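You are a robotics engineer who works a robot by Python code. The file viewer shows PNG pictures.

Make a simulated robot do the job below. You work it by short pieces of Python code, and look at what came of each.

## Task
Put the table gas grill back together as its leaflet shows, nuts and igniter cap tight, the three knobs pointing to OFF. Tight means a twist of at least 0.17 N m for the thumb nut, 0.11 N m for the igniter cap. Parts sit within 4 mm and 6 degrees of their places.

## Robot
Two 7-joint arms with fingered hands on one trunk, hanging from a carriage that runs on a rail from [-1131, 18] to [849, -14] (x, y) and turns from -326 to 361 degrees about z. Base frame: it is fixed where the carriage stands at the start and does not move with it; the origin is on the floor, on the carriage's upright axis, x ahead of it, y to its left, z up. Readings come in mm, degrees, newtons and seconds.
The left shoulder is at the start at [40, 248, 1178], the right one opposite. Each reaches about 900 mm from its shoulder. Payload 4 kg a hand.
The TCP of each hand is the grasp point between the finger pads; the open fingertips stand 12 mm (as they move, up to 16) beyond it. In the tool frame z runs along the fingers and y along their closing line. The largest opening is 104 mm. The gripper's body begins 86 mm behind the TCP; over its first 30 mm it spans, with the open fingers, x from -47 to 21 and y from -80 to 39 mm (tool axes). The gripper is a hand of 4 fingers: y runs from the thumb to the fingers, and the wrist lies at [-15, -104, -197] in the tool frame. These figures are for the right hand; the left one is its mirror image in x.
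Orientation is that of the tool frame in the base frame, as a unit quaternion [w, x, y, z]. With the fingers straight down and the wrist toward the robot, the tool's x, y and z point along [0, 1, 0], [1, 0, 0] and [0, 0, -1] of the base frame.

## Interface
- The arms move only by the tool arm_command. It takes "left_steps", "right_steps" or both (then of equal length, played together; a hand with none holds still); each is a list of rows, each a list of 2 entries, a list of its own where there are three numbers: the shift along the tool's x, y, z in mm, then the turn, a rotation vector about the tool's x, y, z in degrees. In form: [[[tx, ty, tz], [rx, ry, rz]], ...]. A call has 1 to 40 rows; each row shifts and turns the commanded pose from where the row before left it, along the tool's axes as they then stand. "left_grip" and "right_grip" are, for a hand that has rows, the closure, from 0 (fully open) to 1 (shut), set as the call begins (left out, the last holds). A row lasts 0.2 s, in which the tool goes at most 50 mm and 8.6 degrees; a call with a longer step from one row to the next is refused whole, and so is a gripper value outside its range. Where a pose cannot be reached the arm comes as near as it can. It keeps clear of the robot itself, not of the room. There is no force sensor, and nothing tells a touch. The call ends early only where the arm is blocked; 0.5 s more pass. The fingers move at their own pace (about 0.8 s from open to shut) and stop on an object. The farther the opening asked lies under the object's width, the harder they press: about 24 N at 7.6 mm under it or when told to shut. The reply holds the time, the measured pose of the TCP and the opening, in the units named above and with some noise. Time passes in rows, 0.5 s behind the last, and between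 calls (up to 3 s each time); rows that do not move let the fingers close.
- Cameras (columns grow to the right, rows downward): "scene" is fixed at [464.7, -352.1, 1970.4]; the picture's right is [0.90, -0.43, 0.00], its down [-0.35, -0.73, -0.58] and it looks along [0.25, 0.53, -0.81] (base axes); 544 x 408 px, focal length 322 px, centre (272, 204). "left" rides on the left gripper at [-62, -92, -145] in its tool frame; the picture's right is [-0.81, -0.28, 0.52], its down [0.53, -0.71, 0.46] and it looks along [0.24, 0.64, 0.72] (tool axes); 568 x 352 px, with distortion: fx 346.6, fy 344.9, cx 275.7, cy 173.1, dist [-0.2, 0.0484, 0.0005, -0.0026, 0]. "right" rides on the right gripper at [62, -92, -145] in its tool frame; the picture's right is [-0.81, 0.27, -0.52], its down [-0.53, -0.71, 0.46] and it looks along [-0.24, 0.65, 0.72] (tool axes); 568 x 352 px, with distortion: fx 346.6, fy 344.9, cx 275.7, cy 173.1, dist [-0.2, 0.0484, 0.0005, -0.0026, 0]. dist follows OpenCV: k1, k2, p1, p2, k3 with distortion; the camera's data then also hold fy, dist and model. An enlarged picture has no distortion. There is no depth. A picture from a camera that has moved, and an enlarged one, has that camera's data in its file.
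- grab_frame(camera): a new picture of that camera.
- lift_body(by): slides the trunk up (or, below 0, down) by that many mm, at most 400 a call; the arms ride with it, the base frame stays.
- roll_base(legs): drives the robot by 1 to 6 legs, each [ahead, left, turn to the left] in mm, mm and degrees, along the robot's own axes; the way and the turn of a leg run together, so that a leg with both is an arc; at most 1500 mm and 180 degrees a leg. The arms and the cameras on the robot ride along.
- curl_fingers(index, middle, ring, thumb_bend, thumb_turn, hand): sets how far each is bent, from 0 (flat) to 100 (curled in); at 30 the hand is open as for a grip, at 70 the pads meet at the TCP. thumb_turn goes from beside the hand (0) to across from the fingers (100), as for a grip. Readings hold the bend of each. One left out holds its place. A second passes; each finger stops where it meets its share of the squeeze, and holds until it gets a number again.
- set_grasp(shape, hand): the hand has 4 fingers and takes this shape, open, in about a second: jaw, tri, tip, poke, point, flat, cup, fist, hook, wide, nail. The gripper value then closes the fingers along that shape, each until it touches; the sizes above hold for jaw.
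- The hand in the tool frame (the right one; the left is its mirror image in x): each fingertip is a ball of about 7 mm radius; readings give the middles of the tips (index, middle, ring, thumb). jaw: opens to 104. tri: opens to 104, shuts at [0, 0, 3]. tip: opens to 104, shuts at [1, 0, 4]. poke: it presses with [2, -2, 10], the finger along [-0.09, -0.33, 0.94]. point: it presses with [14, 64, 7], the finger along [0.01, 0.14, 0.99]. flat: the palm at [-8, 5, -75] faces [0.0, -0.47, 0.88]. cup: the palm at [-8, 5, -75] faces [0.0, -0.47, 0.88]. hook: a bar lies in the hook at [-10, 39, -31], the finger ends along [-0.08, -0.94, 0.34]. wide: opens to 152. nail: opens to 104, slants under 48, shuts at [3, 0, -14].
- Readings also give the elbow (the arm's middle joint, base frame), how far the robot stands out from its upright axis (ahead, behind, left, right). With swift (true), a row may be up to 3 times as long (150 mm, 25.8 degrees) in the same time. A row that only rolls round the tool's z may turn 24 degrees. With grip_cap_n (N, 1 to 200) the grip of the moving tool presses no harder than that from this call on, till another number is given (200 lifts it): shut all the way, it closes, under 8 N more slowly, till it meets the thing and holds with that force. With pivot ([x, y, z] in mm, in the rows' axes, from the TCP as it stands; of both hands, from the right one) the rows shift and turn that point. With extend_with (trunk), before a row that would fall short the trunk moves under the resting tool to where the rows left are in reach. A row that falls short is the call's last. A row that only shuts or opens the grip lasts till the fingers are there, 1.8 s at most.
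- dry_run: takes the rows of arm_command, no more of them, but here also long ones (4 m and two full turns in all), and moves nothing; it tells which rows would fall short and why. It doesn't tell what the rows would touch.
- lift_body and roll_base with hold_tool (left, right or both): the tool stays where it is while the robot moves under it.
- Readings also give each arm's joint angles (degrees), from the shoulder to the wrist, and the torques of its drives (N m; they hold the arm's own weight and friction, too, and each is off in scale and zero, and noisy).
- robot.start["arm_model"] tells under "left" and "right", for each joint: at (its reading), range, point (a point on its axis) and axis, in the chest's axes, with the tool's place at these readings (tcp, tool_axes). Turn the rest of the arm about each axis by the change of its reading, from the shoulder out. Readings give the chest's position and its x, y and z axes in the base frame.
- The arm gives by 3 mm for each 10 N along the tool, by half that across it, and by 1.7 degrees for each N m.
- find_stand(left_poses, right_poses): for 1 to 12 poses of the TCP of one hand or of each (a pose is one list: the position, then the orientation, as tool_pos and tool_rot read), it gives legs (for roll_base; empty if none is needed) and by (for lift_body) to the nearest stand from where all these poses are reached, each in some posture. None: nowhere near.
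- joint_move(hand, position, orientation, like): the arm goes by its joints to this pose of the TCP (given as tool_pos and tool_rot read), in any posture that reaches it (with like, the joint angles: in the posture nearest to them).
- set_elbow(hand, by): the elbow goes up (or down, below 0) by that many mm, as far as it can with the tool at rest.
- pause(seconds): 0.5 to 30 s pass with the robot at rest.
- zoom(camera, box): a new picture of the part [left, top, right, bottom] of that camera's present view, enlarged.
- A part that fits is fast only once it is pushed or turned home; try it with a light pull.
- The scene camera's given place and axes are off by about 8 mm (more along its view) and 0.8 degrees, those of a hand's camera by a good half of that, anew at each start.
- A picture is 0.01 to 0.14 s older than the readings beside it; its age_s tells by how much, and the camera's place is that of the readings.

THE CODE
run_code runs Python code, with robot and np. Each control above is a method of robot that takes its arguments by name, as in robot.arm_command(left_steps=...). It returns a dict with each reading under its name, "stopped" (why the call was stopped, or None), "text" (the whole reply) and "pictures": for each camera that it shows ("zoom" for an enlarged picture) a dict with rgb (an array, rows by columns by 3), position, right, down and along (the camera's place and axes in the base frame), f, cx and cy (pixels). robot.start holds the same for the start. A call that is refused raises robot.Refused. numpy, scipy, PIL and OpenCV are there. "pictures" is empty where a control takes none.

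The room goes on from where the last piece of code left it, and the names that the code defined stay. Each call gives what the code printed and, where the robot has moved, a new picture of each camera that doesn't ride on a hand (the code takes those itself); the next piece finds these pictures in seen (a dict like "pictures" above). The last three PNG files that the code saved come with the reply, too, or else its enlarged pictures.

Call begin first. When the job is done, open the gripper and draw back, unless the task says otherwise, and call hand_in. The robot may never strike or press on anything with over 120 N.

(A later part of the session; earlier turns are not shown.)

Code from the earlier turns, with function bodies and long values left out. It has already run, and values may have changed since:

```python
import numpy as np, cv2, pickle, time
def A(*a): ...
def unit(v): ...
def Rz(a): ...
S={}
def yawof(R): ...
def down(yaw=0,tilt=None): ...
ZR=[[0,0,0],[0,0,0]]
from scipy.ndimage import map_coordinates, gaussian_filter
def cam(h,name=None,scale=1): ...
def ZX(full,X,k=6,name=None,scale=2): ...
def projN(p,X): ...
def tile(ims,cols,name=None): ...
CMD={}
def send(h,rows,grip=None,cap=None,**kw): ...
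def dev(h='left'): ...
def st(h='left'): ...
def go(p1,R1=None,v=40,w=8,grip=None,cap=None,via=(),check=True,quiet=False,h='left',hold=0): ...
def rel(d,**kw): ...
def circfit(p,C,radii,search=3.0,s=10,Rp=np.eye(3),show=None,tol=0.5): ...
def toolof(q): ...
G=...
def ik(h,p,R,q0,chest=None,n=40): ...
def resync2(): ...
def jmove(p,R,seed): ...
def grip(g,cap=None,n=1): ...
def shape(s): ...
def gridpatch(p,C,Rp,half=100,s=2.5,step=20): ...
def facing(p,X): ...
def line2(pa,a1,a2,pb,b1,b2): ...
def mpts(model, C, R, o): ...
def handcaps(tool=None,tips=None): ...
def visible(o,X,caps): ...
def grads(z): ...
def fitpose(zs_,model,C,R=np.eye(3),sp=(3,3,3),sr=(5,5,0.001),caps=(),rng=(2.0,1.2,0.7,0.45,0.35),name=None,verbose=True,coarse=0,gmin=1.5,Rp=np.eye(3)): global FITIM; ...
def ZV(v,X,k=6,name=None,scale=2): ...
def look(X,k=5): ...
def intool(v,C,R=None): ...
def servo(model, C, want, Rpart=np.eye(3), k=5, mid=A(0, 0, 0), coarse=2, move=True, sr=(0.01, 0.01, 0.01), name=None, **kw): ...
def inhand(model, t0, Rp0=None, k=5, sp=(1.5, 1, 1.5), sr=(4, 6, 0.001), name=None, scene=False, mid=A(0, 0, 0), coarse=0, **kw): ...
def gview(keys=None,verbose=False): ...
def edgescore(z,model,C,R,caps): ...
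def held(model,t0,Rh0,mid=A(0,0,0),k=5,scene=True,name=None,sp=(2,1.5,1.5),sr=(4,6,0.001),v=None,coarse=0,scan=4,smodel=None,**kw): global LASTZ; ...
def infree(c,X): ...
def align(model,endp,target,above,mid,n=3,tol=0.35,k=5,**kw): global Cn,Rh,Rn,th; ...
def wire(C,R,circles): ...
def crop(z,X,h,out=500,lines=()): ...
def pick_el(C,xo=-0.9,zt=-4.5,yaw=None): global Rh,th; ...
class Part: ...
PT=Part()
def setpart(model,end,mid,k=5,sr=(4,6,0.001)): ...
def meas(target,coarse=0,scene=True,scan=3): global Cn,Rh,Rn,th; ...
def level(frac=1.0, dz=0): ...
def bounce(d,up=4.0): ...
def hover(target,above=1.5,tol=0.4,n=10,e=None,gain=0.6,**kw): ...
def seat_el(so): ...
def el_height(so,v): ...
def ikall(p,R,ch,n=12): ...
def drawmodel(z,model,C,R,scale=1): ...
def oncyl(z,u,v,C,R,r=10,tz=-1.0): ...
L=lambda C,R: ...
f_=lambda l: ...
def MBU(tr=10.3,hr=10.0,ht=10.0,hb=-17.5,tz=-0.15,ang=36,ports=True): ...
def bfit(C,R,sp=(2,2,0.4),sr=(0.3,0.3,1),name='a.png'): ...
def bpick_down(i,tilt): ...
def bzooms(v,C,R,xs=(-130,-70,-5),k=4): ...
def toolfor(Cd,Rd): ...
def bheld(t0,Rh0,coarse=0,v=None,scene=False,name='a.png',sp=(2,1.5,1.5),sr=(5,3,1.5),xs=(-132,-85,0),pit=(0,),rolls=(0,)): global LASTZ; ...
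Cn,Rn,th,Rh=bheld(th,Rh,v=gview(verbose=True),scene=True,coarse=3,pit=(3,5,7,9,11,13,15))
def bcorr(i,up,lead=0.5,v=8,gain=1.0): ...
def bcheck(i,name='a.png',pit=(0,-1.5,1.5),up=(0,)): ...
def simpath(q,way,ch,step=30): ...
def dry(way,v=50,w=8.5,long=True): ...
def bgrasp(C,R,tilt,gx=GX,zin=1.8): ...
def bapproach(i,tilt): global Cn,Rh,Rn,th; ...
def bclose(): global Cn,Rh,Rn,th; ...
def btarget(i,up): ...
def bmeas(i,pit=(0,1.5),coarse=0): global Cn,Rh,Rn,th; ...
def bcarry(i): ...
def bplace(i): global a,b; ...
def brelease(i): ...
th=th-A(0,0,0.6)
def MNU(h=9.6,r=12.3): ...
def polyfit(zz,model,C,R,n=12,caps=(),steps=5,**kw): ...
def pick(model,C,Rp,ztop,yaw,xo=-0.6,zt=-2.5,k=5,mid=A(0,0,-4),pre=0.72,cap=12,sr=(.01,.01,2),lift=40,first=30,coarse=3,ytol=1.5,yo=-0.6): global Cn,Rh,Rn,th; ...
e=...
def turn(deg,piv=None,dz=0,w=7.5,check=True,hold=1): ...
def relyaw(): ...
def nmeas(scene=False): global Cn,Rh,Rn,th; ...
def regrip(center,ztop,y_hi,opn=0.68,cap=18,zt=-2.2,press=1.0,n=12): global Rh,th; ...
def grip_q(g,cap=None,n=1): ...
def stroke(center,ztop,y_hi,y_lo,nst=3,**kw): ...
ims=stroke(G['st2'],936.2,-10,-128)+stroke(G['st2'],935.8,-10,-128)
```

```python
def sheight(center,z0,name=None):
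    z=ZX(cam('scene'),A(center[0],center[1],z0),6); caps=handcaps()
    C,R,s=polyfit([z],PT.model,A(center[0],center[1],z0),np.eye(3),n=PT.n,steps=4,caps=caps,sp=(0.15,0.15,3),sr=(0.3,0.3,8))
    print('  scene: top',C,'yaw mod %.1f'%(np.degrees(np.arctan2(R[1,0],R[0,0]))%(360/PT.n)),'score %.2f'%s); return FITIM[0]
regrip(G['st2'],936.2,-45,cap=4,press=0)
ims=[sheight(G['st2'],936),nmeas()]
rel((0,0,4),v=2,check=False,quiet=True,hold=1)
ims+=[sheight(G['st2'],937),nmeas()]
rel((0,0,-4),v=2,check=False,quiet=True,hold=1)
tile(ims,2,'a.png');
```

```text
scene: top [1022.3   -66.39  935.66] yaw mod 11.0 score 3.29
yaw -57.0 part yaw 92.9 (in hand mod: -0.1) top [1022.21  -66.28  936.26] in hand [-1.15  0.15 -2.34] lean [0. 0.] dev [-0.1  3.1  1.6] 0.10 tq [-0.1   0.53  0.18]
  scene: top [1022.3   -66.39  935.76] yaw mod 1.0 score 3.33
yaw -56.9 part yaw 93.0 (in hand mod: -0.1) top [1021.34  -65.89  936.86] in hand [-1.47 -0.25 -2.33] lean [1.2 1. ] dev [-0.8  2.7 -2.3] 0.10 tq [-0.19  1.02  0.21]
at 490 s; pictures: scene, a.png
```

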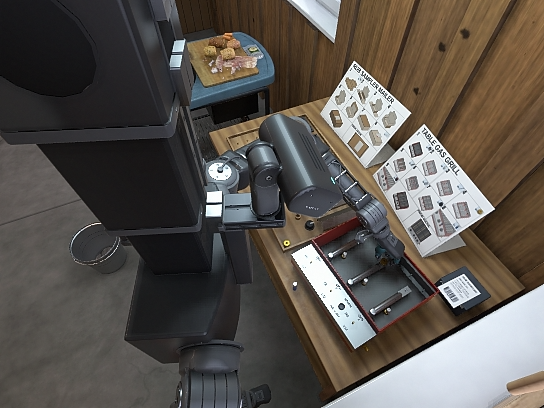

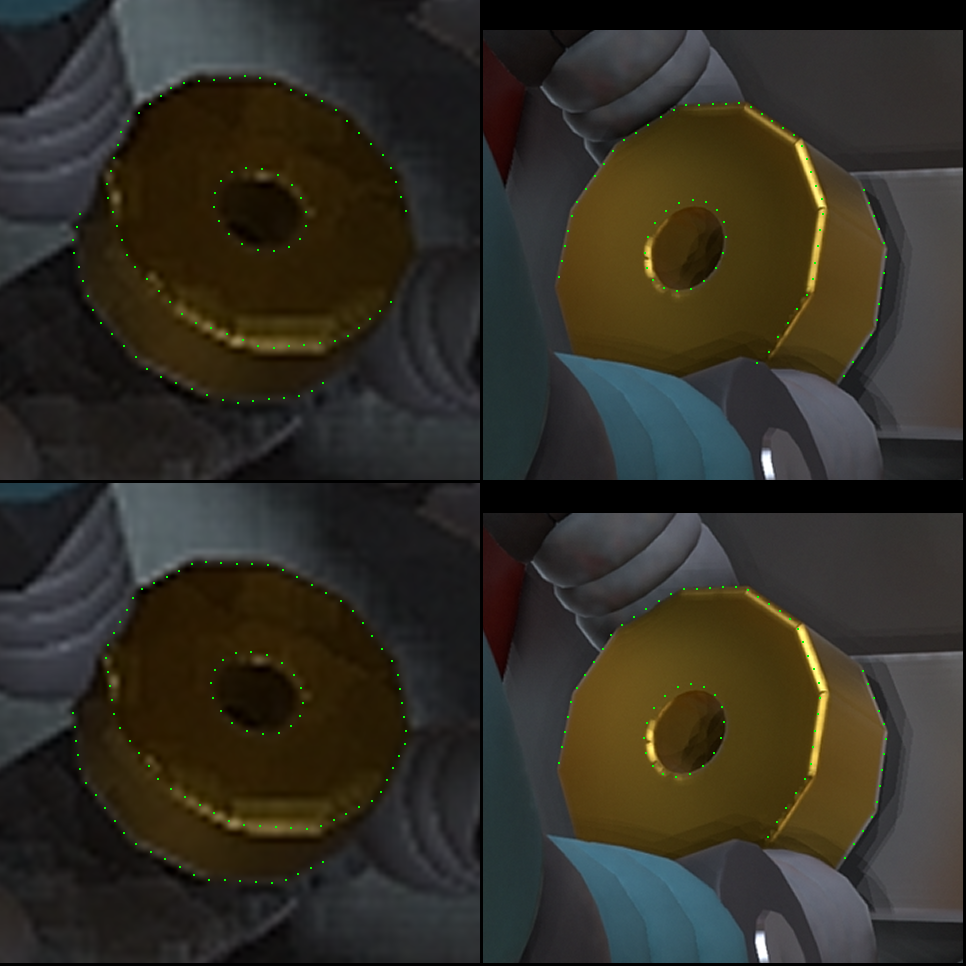

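```python
grip_q(0.68,n=3); st(); print(S['left_joint torques'])
rel((0,0,6),check=False,quiet=True); rel((0,0,-6),v=3,check=False,hold=2); print(S['left_joint torques']); nmeas()
cs=cam('scene'); ZX(cs,G['st2']+A(0,0,30),6,'a.png'); cam('left','b.png',2);
```

```text
pos [1023.3  -66.6  932.7] yaw -57.0 tilt 0.0 dev [0.4 1.3 0.2] [-0.   0.   0.1] open 33.5 q [78, 50, -100, 100, 62, -37, 27] elb [852, 341, 1245]
[14.39, 1.54, 9.88, 0.13, -0.34, 0.61, 0.23]
pos [1023.4  -67.1  934.2] yaw -57.0 tilt 0.1 dev [0.5 0.8 1.7] [-0.1 -0.   0.1] open 33.5 q [78, 50, -100, 100, 62, -38, 27] elb [856, 339, 1244]
[14.59, 1.22, 9.12, -0.44, -0.23, 0.43, 0.23]
yaw -57.0 part yaw 92.6 (in hand mod: -0.5) top [1021.24  -66.27  936.74] in hand [-1.15 -1.49 -2.91] lean [0.6 1.9] dev [0.5 0.8 1.7] 0.10 tq [-0.23  0.43  0.23]
at 493 s; pictures: scene, a.png, b.png
```

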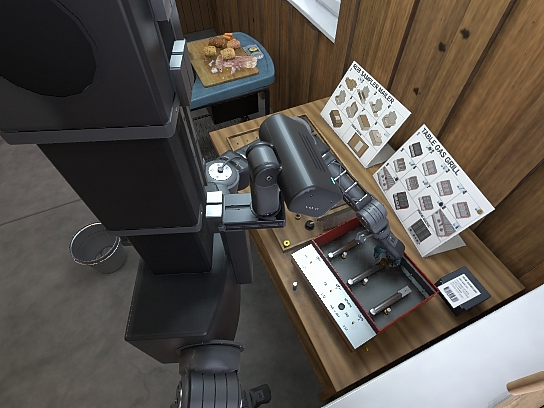

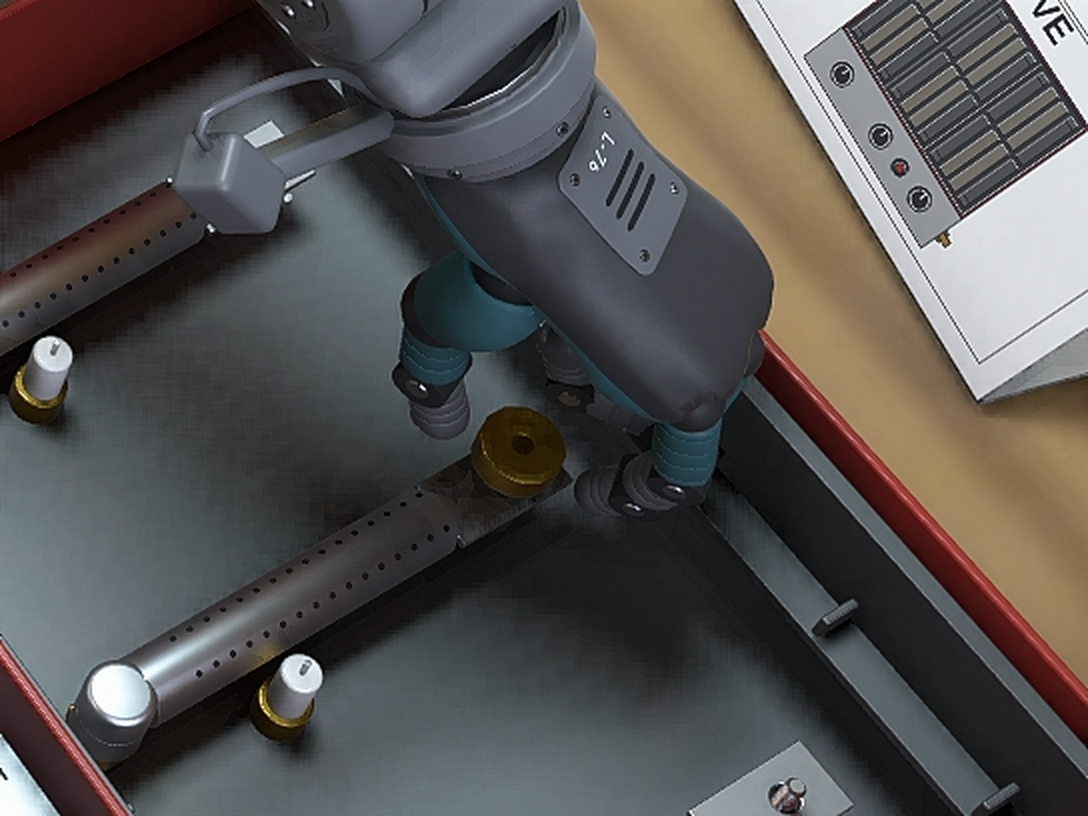

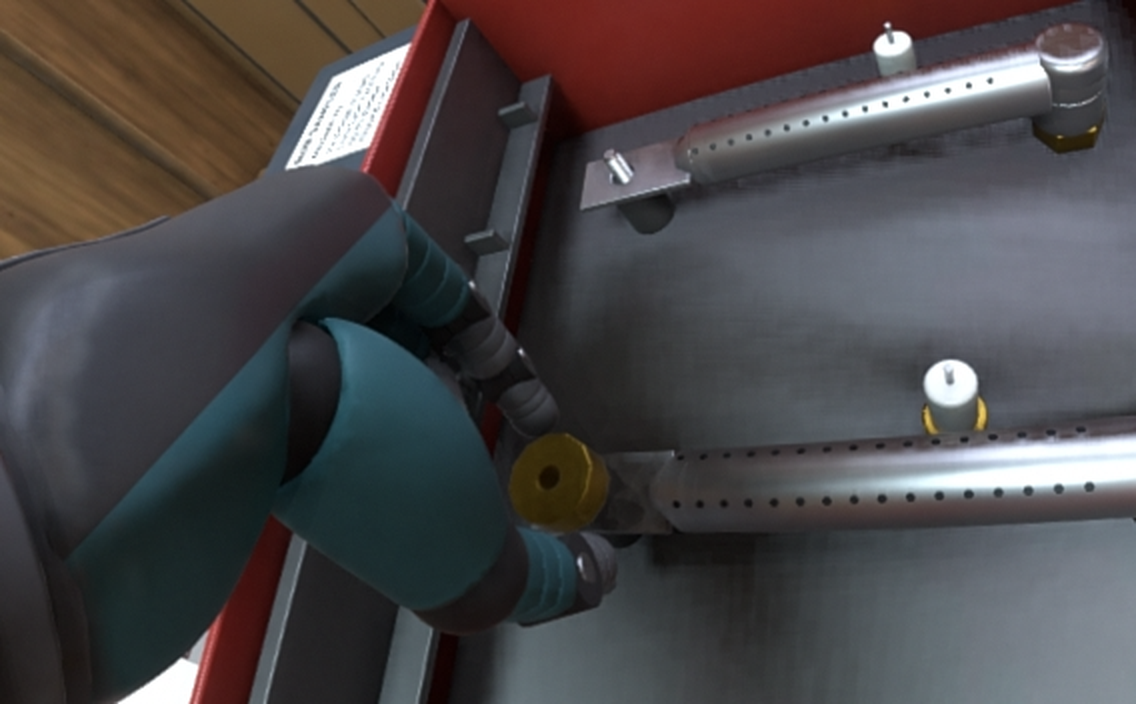

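```python
PC=A(-0.7,0.1,0)
def pyaw(R): return np.degrees(np.arctan2(R[1,0],R[0,0]))
def track(starts=(0,)):
    # refit the part in the hand; starts: trial turns of the part relative to the hand
    global th,Rh,Cn,Rn
    v={'full':cam('left'),'z':{}}; p,R=toolof(v['full']); z=ZV(v,p+R@th+PT.mid,PT.k); caps=handcaps((p,R)); best=None; y0=pyaw(R@Rh)
    for s_ in starts:
        C,Rc=fitpose([z],PT.model,p+R@th,Rz(y0+s_),sp=(1,1,0.7),sr=(1.5,1.5,5),caps=caps,coarse=1.2,verbose=False,rng=(1.2,0.7,0.45,0.35))
        sc=edgescore(z,PT.model,C,Rc,caps)
        if best is None or sc>best[0]: best=(sc,C,Rc,FITIM[0])
    _,Cn,Rn,im=best; th,Rh=R.T@(Cn-p),R.T@Rn
    return pyaw(Rn),im
def regrip(center,ztop,y_hi,opn=0.68,cap=200,zt=-2.2,press=0.5,n=12,ya=None):
    global th,Rh
    grip_q(opn,n=2)
    ya=pyaw(Rn) if ya is None else ya; step=360/n
    y0=y_hi-((y_hi-ya)%step)
    p,R=CMD['left']; cur=yawof(R); k=max(1,int(np.ceil(abs(y0-cur)/8)))
    tgt=lambda y:(A(center[0],center[1],ztop+zt)-down(y)@PC-PT.off,down(y))
    way=[tgt(cur+(y0-cur)*(i+1)/k) for i in range(k)]
    go(*way[-1],via=way[:-1],w=8.6,quiet=True,hold=2)
    want=PC+A(0,0,zt)
    for i in range(3):
        v={'full':cam('left'),'z':{}}; p,R=toolof(v['full']); C0=A(center[0],center[1],ztop); z=ZV(v,C0+PT.mid,PT.k)
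        C,Rc=fitpose([z],PT.model,C0,Rz(ya),sp=(1.5,1.5,0.3),sr=(1,1,5),caps=handcaps((p,R)),coarse=2.4,verbose=False)
        th,Rh=R.T@(C-p),R.T@Rc; et=th-want
        if abs(et[0])<0.8 and abs(et[1])<1.2 and abs(et[2])<1.2: break
        rel(0.7*R@et,check=False,quiet=True,hold=1)
    grip_q(1.0,cap=6,n=1); grip_q(1.0,cap=cap,n=1)
    if press: rel((0,0,-press),check=False,quiet=True)
    return y0
def stroke(center,ztop,y_hi,y_lo,step=12,stall=3,**kw):
    y0=regrip(center,ztop,y_hi,**kw); a0,im=track(); ims=[im]; log=[]; tot=0; ns=0
    piv=A(center[0],center[1],ztop)-PT.off
    p,R=CMD['left']; piv=0.5*(piv+p+R@(PC+A(0,0,th[2])))
    while yawof(CMD['left'][1])-step>=y_lo:
        turn(-step,piv=piv,dz=-0.03,w=6.1,check=False,hold=0)
        a1,im=track((0,6,12)); per=360/PT.n; d=(a1-a0+6+per/2)%per-per/2-6; a0=a1; tot+=d; ims.append(im)
        log.append('%.0f(%.2f)'%(d,S['left_joint torques'][6]))
        ns=ns+1 if d>-3.5 else 0
        if ns>=stall: break
    PT.total+=tot
    print('from %.0f:'%y0,' '.join(log),'| stroke %.0f total %.0f'%(tot,PT.total),'top z %.1f'%Cn[2],'in hand',th,'dev',dev()[0].round(1))
    tile([cv2.resize(i,(240,240)) for i in ims],5,'a.png')
    return ns>=stall
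PT.total=-280; PT.off=A(0.4,0.6,0.3)
for i in range(3):
    if stroke(G['st2'],935.7,-12,-130): break
```

```text
from -27: -10(0.04) -9(0.00) -14(-0.07) -7(-0.10) 0(-0.05) -11(-0.04) -5(-0.01) -12(-0.12) | stroke -67 total -347 top z 935.4 in hand [ 3.77  0.77 -3.79] dev [-2.5  3.9  1.1]
from -33: -11(0.36) -11(0.40) -11(0.34) -2(0.31) -14(0.42) -7(0.38) -12(0.38) 4(0.46) | stroke -65 total -412 top z 936.0 in hand [-4.35  0.13 -2.63] dev [ 3.4 -0.7  1.5]
from -40: -9(0.04) -12(0.08) 1(0.01) -2(0.09) -4(-0.05) -13(0.00) -10(0.02) | stroke -50 total -462 top z 935.4 in hand [ 4.16  0.12 -2.06] dev [-2.2  1.3  1.1]
at 535 s; pictures: scene, a.png
```

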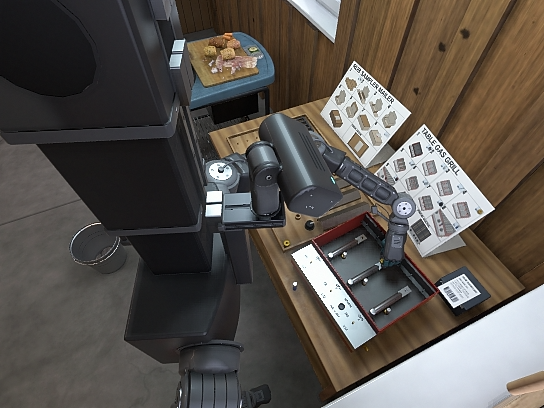

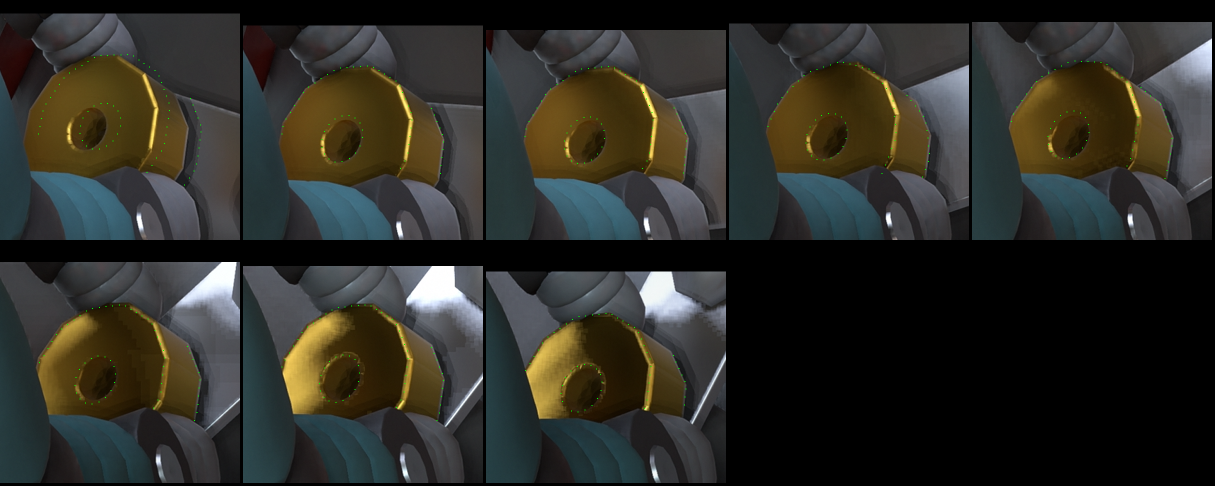

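```python
def yawscan(z,C,caps,y0,lean=np.eye(3)):
    per=360/PT.n; ys=y0+np.arange(-per/2,per/2,1.5)
    sc=[edgescore(z,PT.model,C,Rz(y),caps) for y in ys]; return ys[int(np.argmax(sc))]
def fitround(z,C,y0,caps,coarse=3.2,spz=0.5):
    C,_=fitpose([z],PT.round,C,sp=(2,2,spz),sr=(.01,.01,.01),caps=caps,coarse=coarse,verbose=False,rng=(1.5,1.0,0.7))
    for i in range(2):
        y=yawscan(z,C,caps,y0)
        C,Rc=fitpose([z],PT.model,C,Rz(y),sp=(0.7,0.7,spz),sr=(1,1,3),caps=caps,verbose=False,rng=(0.7,0.45,0.35))
    return C,Rc
def track(ztop=None):
    global th,Rh,Cn,Rn
    v={'full':cam('left'),'z':{}}; p,R=toolof(v['full']); C=p+R@th
    if ztop: C[2]=ztop
    z=ZV(v,C+PT.mid,PT.k); caps=handcaps((p,R))
    Cn,Rn=fitround(z,C,pyaw(Rn),caps); th,Rh=R.T@(Cn-p),R.T@Rn
    return pyaw(Rn),FITIM[0]
PT.round=[('circ',-0.3,12.05,'all'),('circ',0,3.7,'all'),('circ',-10.7,12.05,'near')]
def regrip(center,ztop,y_hi,opn=0.68,cap=200,zt=-2.2,press=0.5,align=True):
    global th,Rh,Cn,Rn
    grip_q(opn,n=2)
    ya=pyaw(Rn); step=360/PT.n
    y0=y_hi-((y_hi-ya)%step) if align else y_hi
    p,R=CMD['left']; cur=yawof(R); k=max(1,int(np.ceil(abs(y0-cur)/8)))
    tgt=lambda y:(A(center[0],center[1],ztop+zt)-down(y)@PC-PT.off,down(y))
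    way=[tgt(cur+(y0-cur)*(i+1)/k) for i in range(k)]
    go(*way[-1],via=way[:-1],w=8.6,quiet=True,hold=2)
    want=PC+A(0,0,zt); th=want.copy()
    for i in range(3):
        track(ztop); et=th-want
        if abs(et[0])<0.9 and abs(et[1])<1.3 and abs(et[2])<1.3: break
        rel(0.7*CMD['left'][1]@et,check=False,quiet=True,hold=1); th=want.copy()
    grip_q(1.0,cap=6,n=1); grip_q(1.0,cap=cap,n=1)
    if press: rel((0,0,-press),check=False,quiet=True)
    return y0
def stroke(center,ztop,y_hi,y_lo,step=12,stall=3,**kw):
    y0=regrip(center,ztop,y_hi,**kw); a0,im=track(ztop); ims=[im]; log=[]; tot=0; ns=0
    piv=A(center[0],center[1],ztop)-PT.off
    while yawof(CMD['left'][1])-step>=y_lo-0.1:
        turn(-step,piv=piv,dz=-0.03,w=6.1,check=False,hold=0)
        a1,im=track(ztop); per=360/PT.n; d=(a1-a0+6+per/2)%per-per/2-6; a0=a1; tot+=d; ims.append(im)
        log.append('%.0f(%.2f)'%(d,S['left_joint torques'][6]))
        ns=ns+1 if d>-3.5 else 0
        if ns>=stall: break
    PT.total+=tot
    print('from %.0f:'%y0,' '.join(log),'| stroke %.0f total %.0f'%(tot,PT.total),'top z %.1f'%Cn[2],'in hand',th,'dev',dev()[0].round(1))
    tile([cv2.resize(i,(280,280)) for i in ims],4,'a.png')
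    return ns>=stall
grip_q(0.68,n=2)
go(G['st2']+A(0,0,95),None,v=15,quiet=True); shape('tri'); grip(0.69)
go(G['st2']+A(0,0,95),down(-60),quiet=True); sheight(G['st2'],935.5)
PC=A(0,-0.3,0)
go(A(*G['st2'][:2],935.5-2.2)-PT.off,down(-60),v=10,hold=1)
stroke(G['st2'],935.3,-50,-134,cap=20,opn=0.69,align=False)
```

```text
open 29.0 tips [[-9.8, 21.2, 4.1], [8.9, 20.9, 4.6], [24.7, -7.2, -55.7], [0.1, -19.1, 1.9]] bend [59.0, 59.0, 96.0, 59.0, 100.0]
  scene: top [1022.3   -66.4   934.63] yaw mod 0.3 score 4.13
pos [1021.8  -65.3  935.4] yaw -60.1 tilt 0.1 dev [-0.1  1.7  2.4] [-0.   0.1 -0.1] open 31.2 q [88, 49, -113, 99, 68, -31, 25] elb [865, 332, 1279]
from -50: -10(0.12) -5(0.23) -4(0.28) 9(0.32) -6(0.40) -16(0.38) -12(0.42) | stroke -43 total -505 top z 935.2 in hand [-0.35 -1.1  -1.22] dev [ 1.  -0.6  1.5]
at 557 s; pictures: scene, a.png
```

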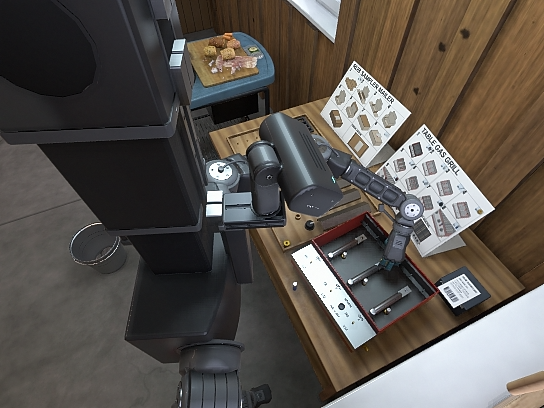

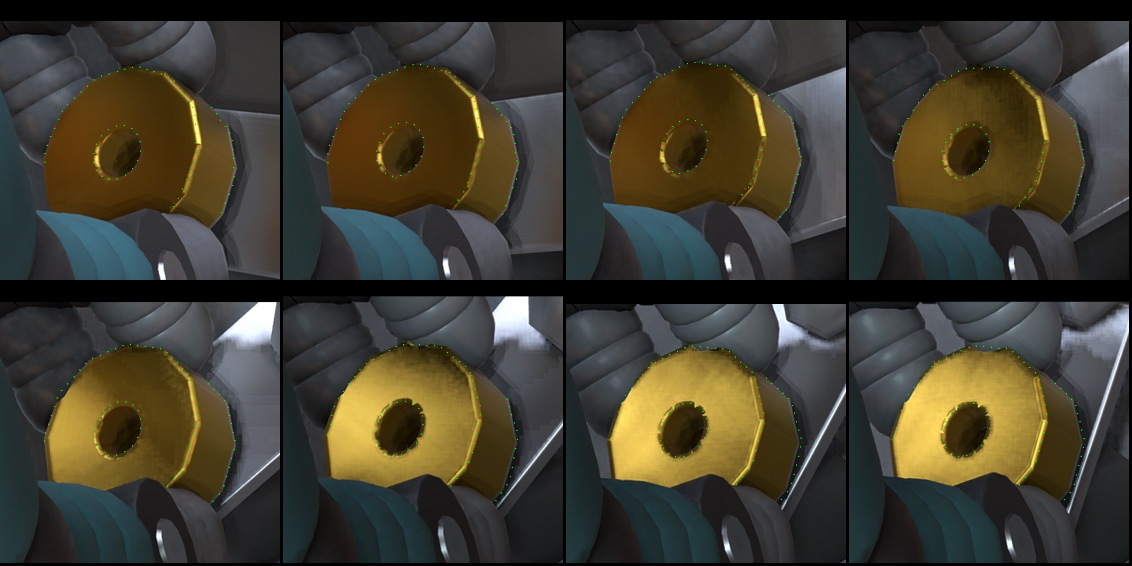

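```python
def nangle(center,ztop,show=None):
    # angle (mod 30) and height, fingers open, hand a little raised
    v={'full':cam('left'),'z':{}}; p,R=toolof(v['full']); caps=handcaps((p,R)); C=A(center[0],center[1],ztop); z=ZV(v,C+PT.mid,6)
    C,_=fitpose([z],PT.round,C,sp=(2,2,0.3),sr=(.01,.01,.01),caps=caps,coarse=2.4,verbose=False,rng=(1.5,1.0,0.7))
    C,Rc,s=polyfit([z],PT.model,C,np.eye(3),n=PT.n,steps=6,caps=caps,sp=(0.7,0.7,0.3),sr=(.01,.01,6),rng=(0.7,0.45,0.35,0.3))
    im=FITIM[0]
    zs_=ZX(cam('scene'),A(center[0],center[1],ztop),6)
    C2,R2,s2=polyfit([zs_],PT.model,A(center[0],center[1],ztop),Rc,n=PT.n,steps=1,caps=caps,sp=(0.1,0.1,3),sr=(.01,.01,0.5))
    if show is not None: show+= [im,FITIM[0]]
    global Rn; Rn=Rc
    a=pyaw(Rc)%(360/PT.n); print('  angle mod %.1f (score %.2f), scene top z %.2f'%(a,s,C2[2])); return a,C2[2]
def qstroke(center,ztop,y_hi,y_lo,cap=200,opn=0.69,w=7,show=None,rise=45,yv=None):
    y0=regrip(center,ztop,y_hi,cap=cap,opn=opn,align=False)
    piv=A(center[0],center[1],ztop)-PT.off
    turn(y_lo-y0,piv=piv,dz=-0.2,w=w,check=True,hold=1); tq=S['left_joint torques'][6]; d=dev(); tips=A(S['left_fingertips'])
    print('stroke %.0f: tq7 %.2f dev %s %.2f tips x %s'%(y_lo-y0,tq,d[0].round(1),d[1][2],tips[[0,1,3],0]))
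    grip_q(opn,n=2)
    yv=y_hi if yv is None else yv
    p=A(center[0],center[1],ztop-2.2)-PT.off
    go(p+A(0,0,rise),down(yv),via=[(p+A(0,0,18),None,10)],v=12,quiet=True,hold=2)
    r=nangle(center,ztop,show)
    go(p,down(y_hi),v=10,quiet=True,check=False)
    return r
sh=[]
grip_q(0.69,n=2); p=A(*G['st2'][:2],935-2.2)-PT.off
go(p+A(0,0,45),down(-52),via=[(p+A(0,0,18),None,10)],v=12,quiet=True,hold=2); nangle(G['st2'],934.6,sh); go(p,None,v=10,quiet=True)
qstroke(G['st2'],934.6,-52,-132,show=sh)
qstroke(G['st2'],934.5,-52,-132,show=sh)
tile([cv2.resize(i,(360,360)) for i in sh],4,'a.png');
```

```text
angle mod 6.5 (score 3.36), scene top z 934.47
stroke -80: tq7 0.26 dev [0.8 1.3 2.7] -0.09 tips x [-9.1  9.6 -0.6]
  angle mod 8.7 (score 3.31), scene top z 934.36
stroke -80: tq7 0.28 dev [0.3 1.1 2.3] -0.20 tips x [-8.9  9.4  0.9]
  angle mod 23.0 (score 3.49), scene top z 934.02
at 591 s; pictures: scene, a.png
```

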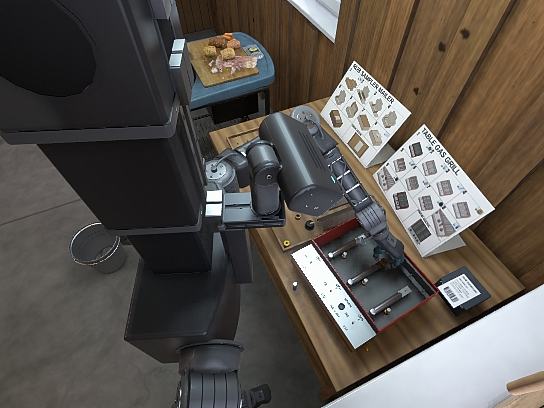

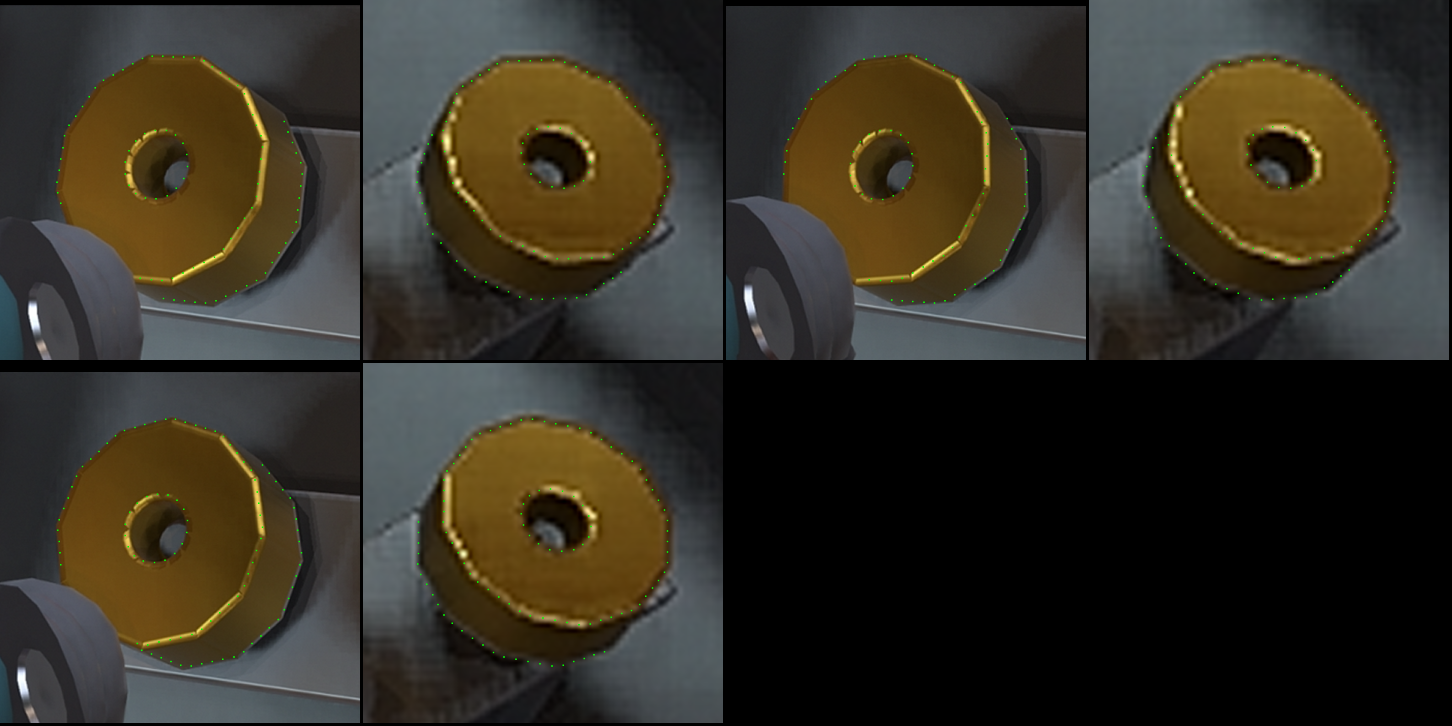

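```python
def polyangle(z,C,caps,rings=((-0.3,12.2,'all'),(-10.7,12.2,'near')),n=12,prof=False):
    gy,gx=grads(z); per=360/n; angs=np.arange(0,per,1.0); sc=np.zeros(len(angs)); d=unit((z['position']-C)*A(1,1,0))
    offs=np.linspace(-0.8,0.8,17)
    for i,a in enumerate(angs):
        tot=0; wsum=0
        for h,r,wh in rings:
            for j in range(n):
                an=np.radians(a+per*j); nn=A(np.cos(an),np.sin(an),0); tt=A(-nn[1],nn[0],0)
                w=1.0 if wh=='all' else np.clip((nn@d-0.1)/0.4,0,1)
                if w==0: continue
                X=C+A(0,0,h)+nn*r*np.cos(np.pi/n)+np.linspace(-1,1,11)[:,None]*tt*r*np.sin(np.pi/n)*0.92
                w*=visible(z['position'],X[[0,5,10]],caps).mean()**2 if len(caps) else 1
                if w==0: continue
                uv=projN(z,X[None]+offs[:,None,None]*nn); t=uv[8,-1]-uv[8,0]; m=unit([-t[1],t[0]])
                g=np.stack([map_coordinates(gx[...,c],[uv[...,1],uv[...,0]],order=1)*m[0]+map_coordinates(gy[...,c],[uv[...,1],uv[...,0]],order=1)*m[1] for c in range(3)],-1)
                tot+=w*np.sqrt(np.linalg.norm(g.mean(1),axis=-1).max()); wsum+=w
        sc[i]=tot/max(wsum,1e-6)
    ph=np.angle((sc*np.exp(2j*np.pi*angs/per)).sum())/(2*np.pi)*per%per
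    return ph,float(sc.max()/sc.min()-1)
def nangle(center,ztop,show=None):
    global Rn
    v={'full':cam('left'),'z':{}}; p,R=toolof(v['full']); caps=handcaps((p,R)); C=A(center[0],center[1],ztop); z=ZV(v,C+PT.mid,6)
    C,_=fitpose([z],PT.round,C,sp=(2,2,0.3),sr=(.01,.01,.01),caps=caps,coarse=2.4,verbose=False,rng=(1.5,1.0,0.7))
    a,q=polyangle(z,C,caps[:2],PT.rings,PT.n); Rn=Rz(a)
    im=crop(z,C+PT.mid*0.5,PT.rings[0][1]*1.45,360,lines=[[C+Rz(a+180/PT.n+360/PT.n*j)@A(PT.rings[0][1]+s,0,0) for s in(0.5,2.5)] for j in range(PT.n)])
    zs_=ZX(cam('scene'),A(center[0],center[1],ztop),6)
    C2,R2=fitpose([zs_],PT.model,A(center[0],center[1],ztop),Rn,caps=caps,sp=(0.05,0.05,3),sr=(.01,.01,0.5),verbose=False)
    if show is not None: show.append(im)
    print('  angle mod %.1f (contrast %.2f), scene top z %.2f'%(a,q,C2[2])); return a,C2[2]
PT.rings=((-0.3,12.2,'all'),(-10.7,12.2,'near'))
sh=[]
for i in range(4): qstroke(G['st2'],934.0,-52,-132,show=sh)
tile(sh,4,'a.png');
```

```text
stroke -80: tq7 0.38 dev [ 0.2 -0.7  3.5] -0.45 tips x [-10.2   7.6   1.9]
  angle mod 2.8 (contrast 0.48), scene top z 933.88
stroke -80: tq7 0.52 dev [ 2.5 -0.2  3.7] 0.06 tips x [-9.8  7.9 -0.8]
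  angle mod 14.6 (contrast 0.42), scene top z 933.58
stroke -80: tq7 0.41 dev [0.9 1.4 2.7] -0.31 tips x [-9.2  9.5  1.1]
  angle mod 23.9 (contrast 0.46), scene top z 933.53
stroke -80: tq7 0.42 dev [1.8 3.1 3.5] -0.20 tips x [-9.8 11.4  2.1]
  angle mod 27.9 (contrast 0.47), scene top z 933.19
at 647 s; pictures: scene, a.png
```

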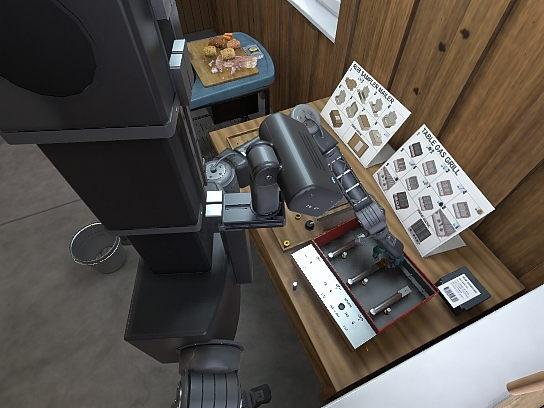

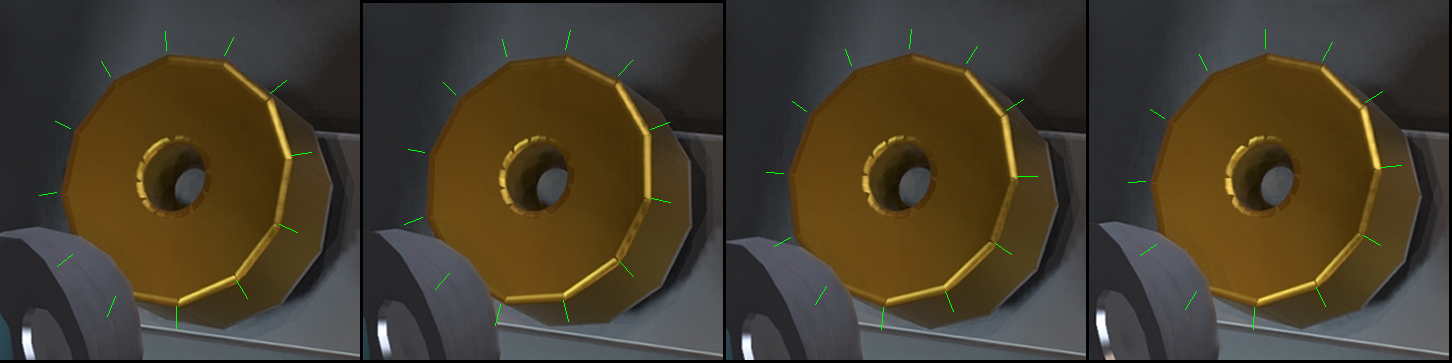

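```python
sh=[]; prev=27.9
for i in range(4):
    a,zz_=qstroke(G['st2'],932.9,-52,-132,show=sh); d=(a-prev+15)%30-15; prev=a; print('  change mod 30: %.1f'%d)
    if abs(d)<2: break
tile(sh,4,'a.png');
```

```text
stroke -80: tq7 0.39 dev [0.5 1.6 4.2] -0.31 tips x [-10.    9.5   1.9]
  angle mod 26.0 (contrast 0.48), scene top z 932.92
  change mod 30: -1.9
at 662 s; pictures: scene, a.png
```

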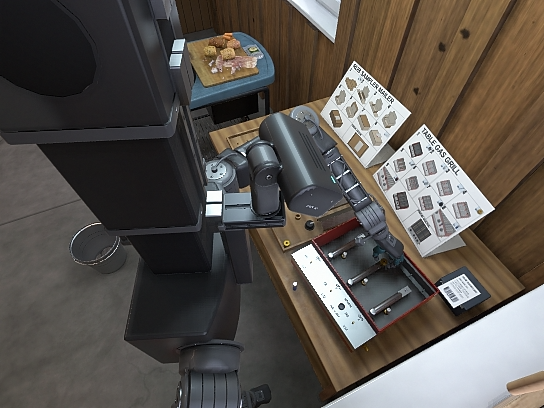

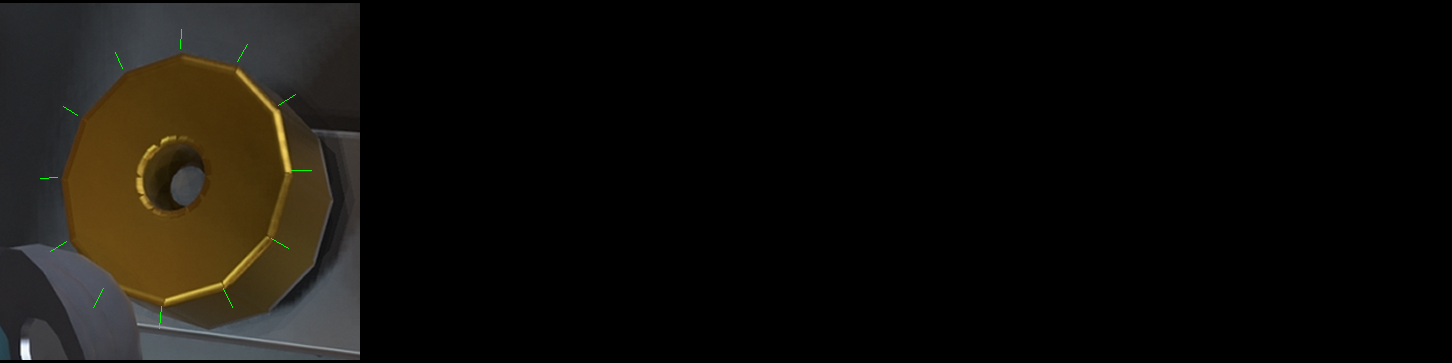

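```python
def track(ztop=None):
    global th,Rh,Cn,Rn
    v={'full':cam('left'),'z':{}}; p,R=toolof(v['full']); C=p+R@th
    if ztop: C[2]=ztop
    z=ZV(v,C+PT.mid,PT.k); caps=handcaps((p,R))
    Cn,_=fitpose([z],PT.round,C,sp=(2,2,0.4),sr=(.01,.01,.01),caps=caps,coarse=3.2,verbose=False,rng=(1.5,1.0,0.7))
    a,q=polyangle(z,Cn,caps,PT.rings,PT.n); Rn=Rz(a); th,Rh=R.T@(Cn-p),R.T@Rn
    im=crop(z,Cn+PT.mid*0.5,PT.rings[0][1]*1.5,360,lines=[[Cn+Rz(a+180/PT.n+360/PT.n*j)@A(PT.rings[0][1]+s,0,0) for s in(0.5,2.5)] for j in range(PT.n)])
    return a,im
stroke(G['st2'],932.7,-50,-134,cap=200,opn=0.69,align=False)
```

```text
from -50: -10(0.20) -12(0.16) -16(0.18) -13(0.23) -14(0.37) -11(0.31) -12(0.43) | stroke -87 total -592 top z 932.6 in hand [ 0.97 -0.98 -2.18] dev [2.2 3.5 4.2]
at 674 s; pictures: scene, a.png
```

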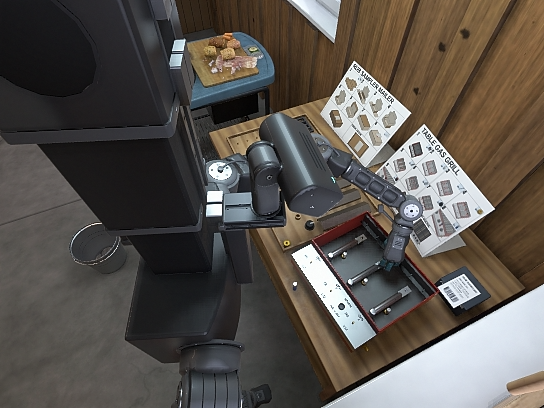

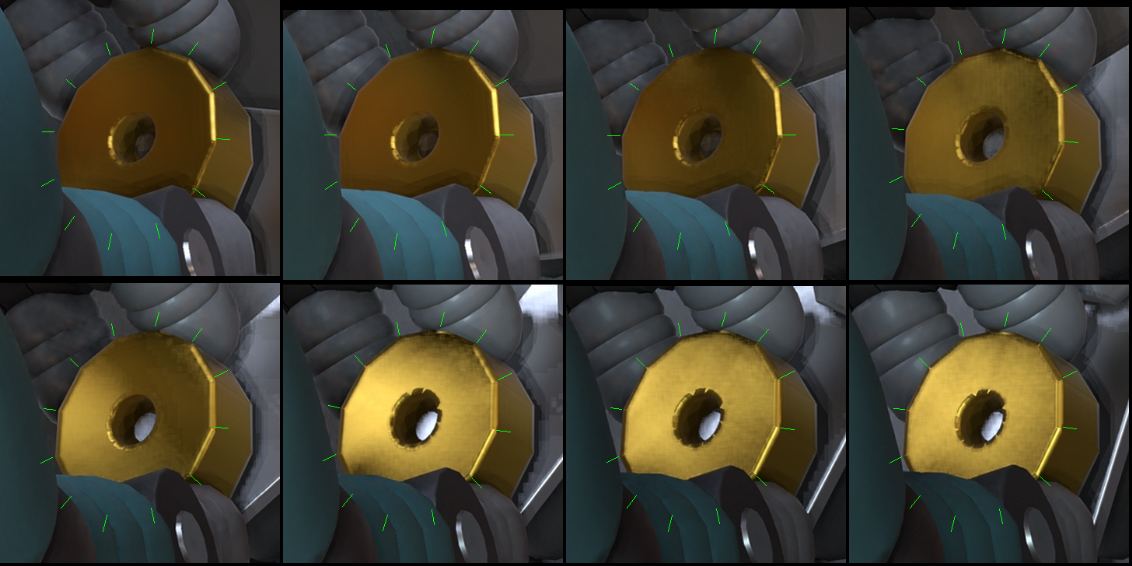

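```python
def stroke(center,ztop,y_hi,y_lo,step=14,stall=3,**kw):
    y0=regrip(center,ztop,y_hi,**kw); a0,im=track(ztop); ims=[im]; log=[]; tot=0; ns=0
    p,R=CMD['left']; piv=p+R@PC+0.6*dev()[0]*0
    while yawof(CMD['left'][1])-step>=y_lo-0.2:
        turn(-step,piv=piv,dz=-0.03,w=7.1,check=False,hold=0)
        a1,im=track(ztop); per=360/PT.n; d=(a1-a0+step/2+per/2)%per-per/2-step/2; a0=a1; tot+=d; ims.append(im)
        log.append('%.0f(%.2f)'%(d,S['left_joint torques'][6]))
        ns=ns+1 if d>-4 else 0
        if ns>=stall: break
    PT.total+=tot
    print('from %.0f:'%y0,' '.join(log),'| stroke %.0f total %.0f'%(tot,PT.total),'in hand',th,'dev',dev()[0].round(1))
    tile([cv2.resize(i,(280,280)) for i in ims],4,'a.png')
    return ns>=stall,tot
zt_=932.5
for i in range(4):
    s,tot=stroke(G['st2'],zt_,-50,-134,cap=200,opn=0.69,align=False,press=0); zt_+=tot/360
    if s or tot>-50: break
```

```text
from -50: -16(0.30) -15(0.20) -14(0.33) -15(0.37) -10(0.31) -15(0.33) | stroke -85 total -678 in hand [ 0.68  0.49 -1.36] dev [-0.3  2.3  3.6]
from -50: -19(0.10) -6(0.04) -12(0.01) -10(0.07) -13(-0.07) -1(0.39) | stroke -62 total -739 in hand [-3.19 -1.82 -0.67] dev [-1.5 -6.4  5.9]
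from -50: -13(0.31) -14(0.23) -13(0.31) -11(0.23) -3(0.22) -19(0.32) | stroke -72 total -812 in hand [-6.64  0.26 -1.02] dev [ 2.1 -0.7  5. ]
from -50: -0(0.19) -9(-0.05) -15(-0.08) -2(-0.23) -6(0.22) 1(0.07) | stroke -32 total -844 in hand [ 1.96 -2.49 -0.46] dev [-6.7 -4.9  5.9]
at 729 s; pictures: scene, a.png
```

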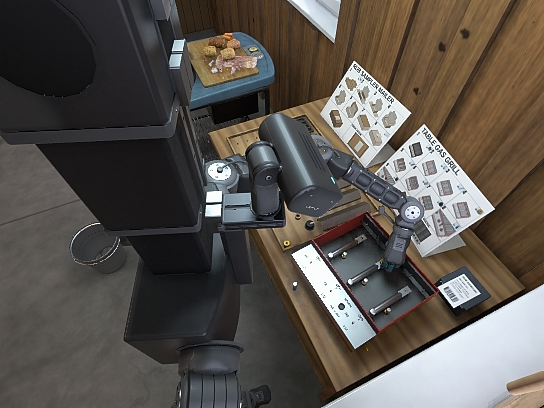

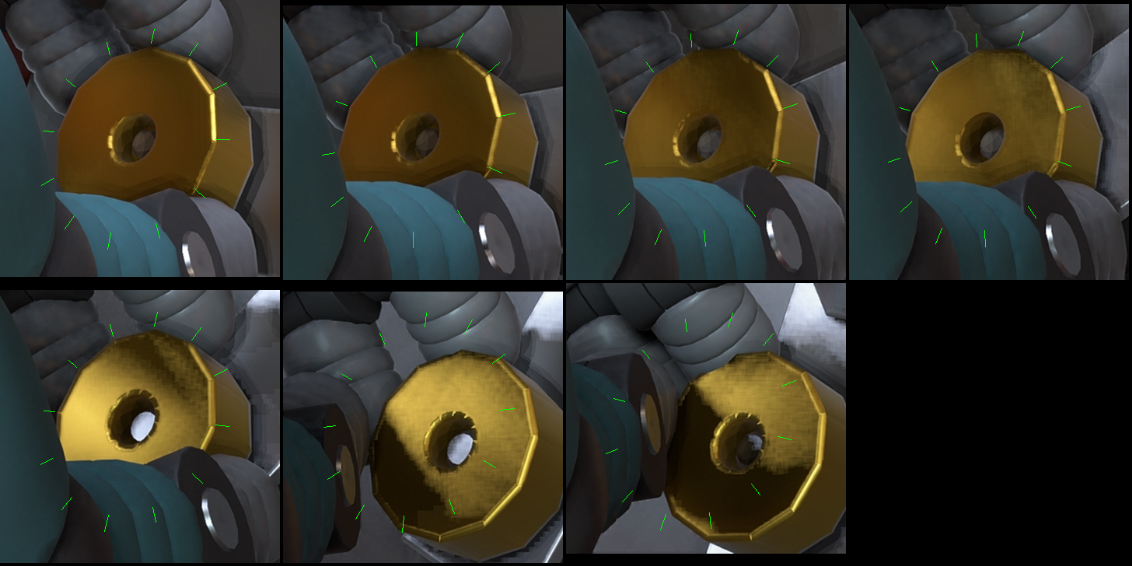

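```python
grip_q(0.69,n=3); st()
rel((0,0,20),v=8,check=False,quiet=True)
go(A(*G['st2'][:2],985),down(-52),quiet=True,hold=3); st()
sh=[]; nangle(G['st2'],932,sh)
def grillcheck():
    cs=cam('scene'); out={}
    for k,r_ in (('ign',[8.2,10.2]),('st1',[2.0]),('st3',[2.0]),('k1',[2.3]),('k3',[2.3])):
        z=ZX(cs,G[k],6); r=circfit(z,G[k],r_,search=3)
        if r is not None: out[k]=(r[0]-G[k])[:2].round(2).tolist()
    print('grill shift',out)
grillcheck()
tile(sh,1,'a.png'); cam('left','b.png',2);
```

```text
pos [1022.3  -67.6  930.5] yaw -134.2 tilt 0.2 dev [-1.7  2.3  5.1] [ 0.1  0.2 -0.2] open 32.1 q [78, 33, -99, 63, 127, -71, -94] elb [879, 244, 1237]
pos [1021.2  -62.4  990.6] yaw -52.2 tilt 0.2 dev [-1.1  4.   5.6] [ 0.1 -0.2 -0.2] open 31.9 q [103, 48, -123, 106, 65, -33, 43] elb [861, 332, 1337]
  angle mod 20.4 (contrast 0.44), scene top z 932.09
grill shift {'ign': [-0.02, 0.33], 'st1': [-0.85, -0.58], 'st3': [-0.1, -0.06], 'k1': [0.32, -0.17], 'k3': [0.33, 0.25]}
at 734 s; pictures: scene, a.png, b.png
```

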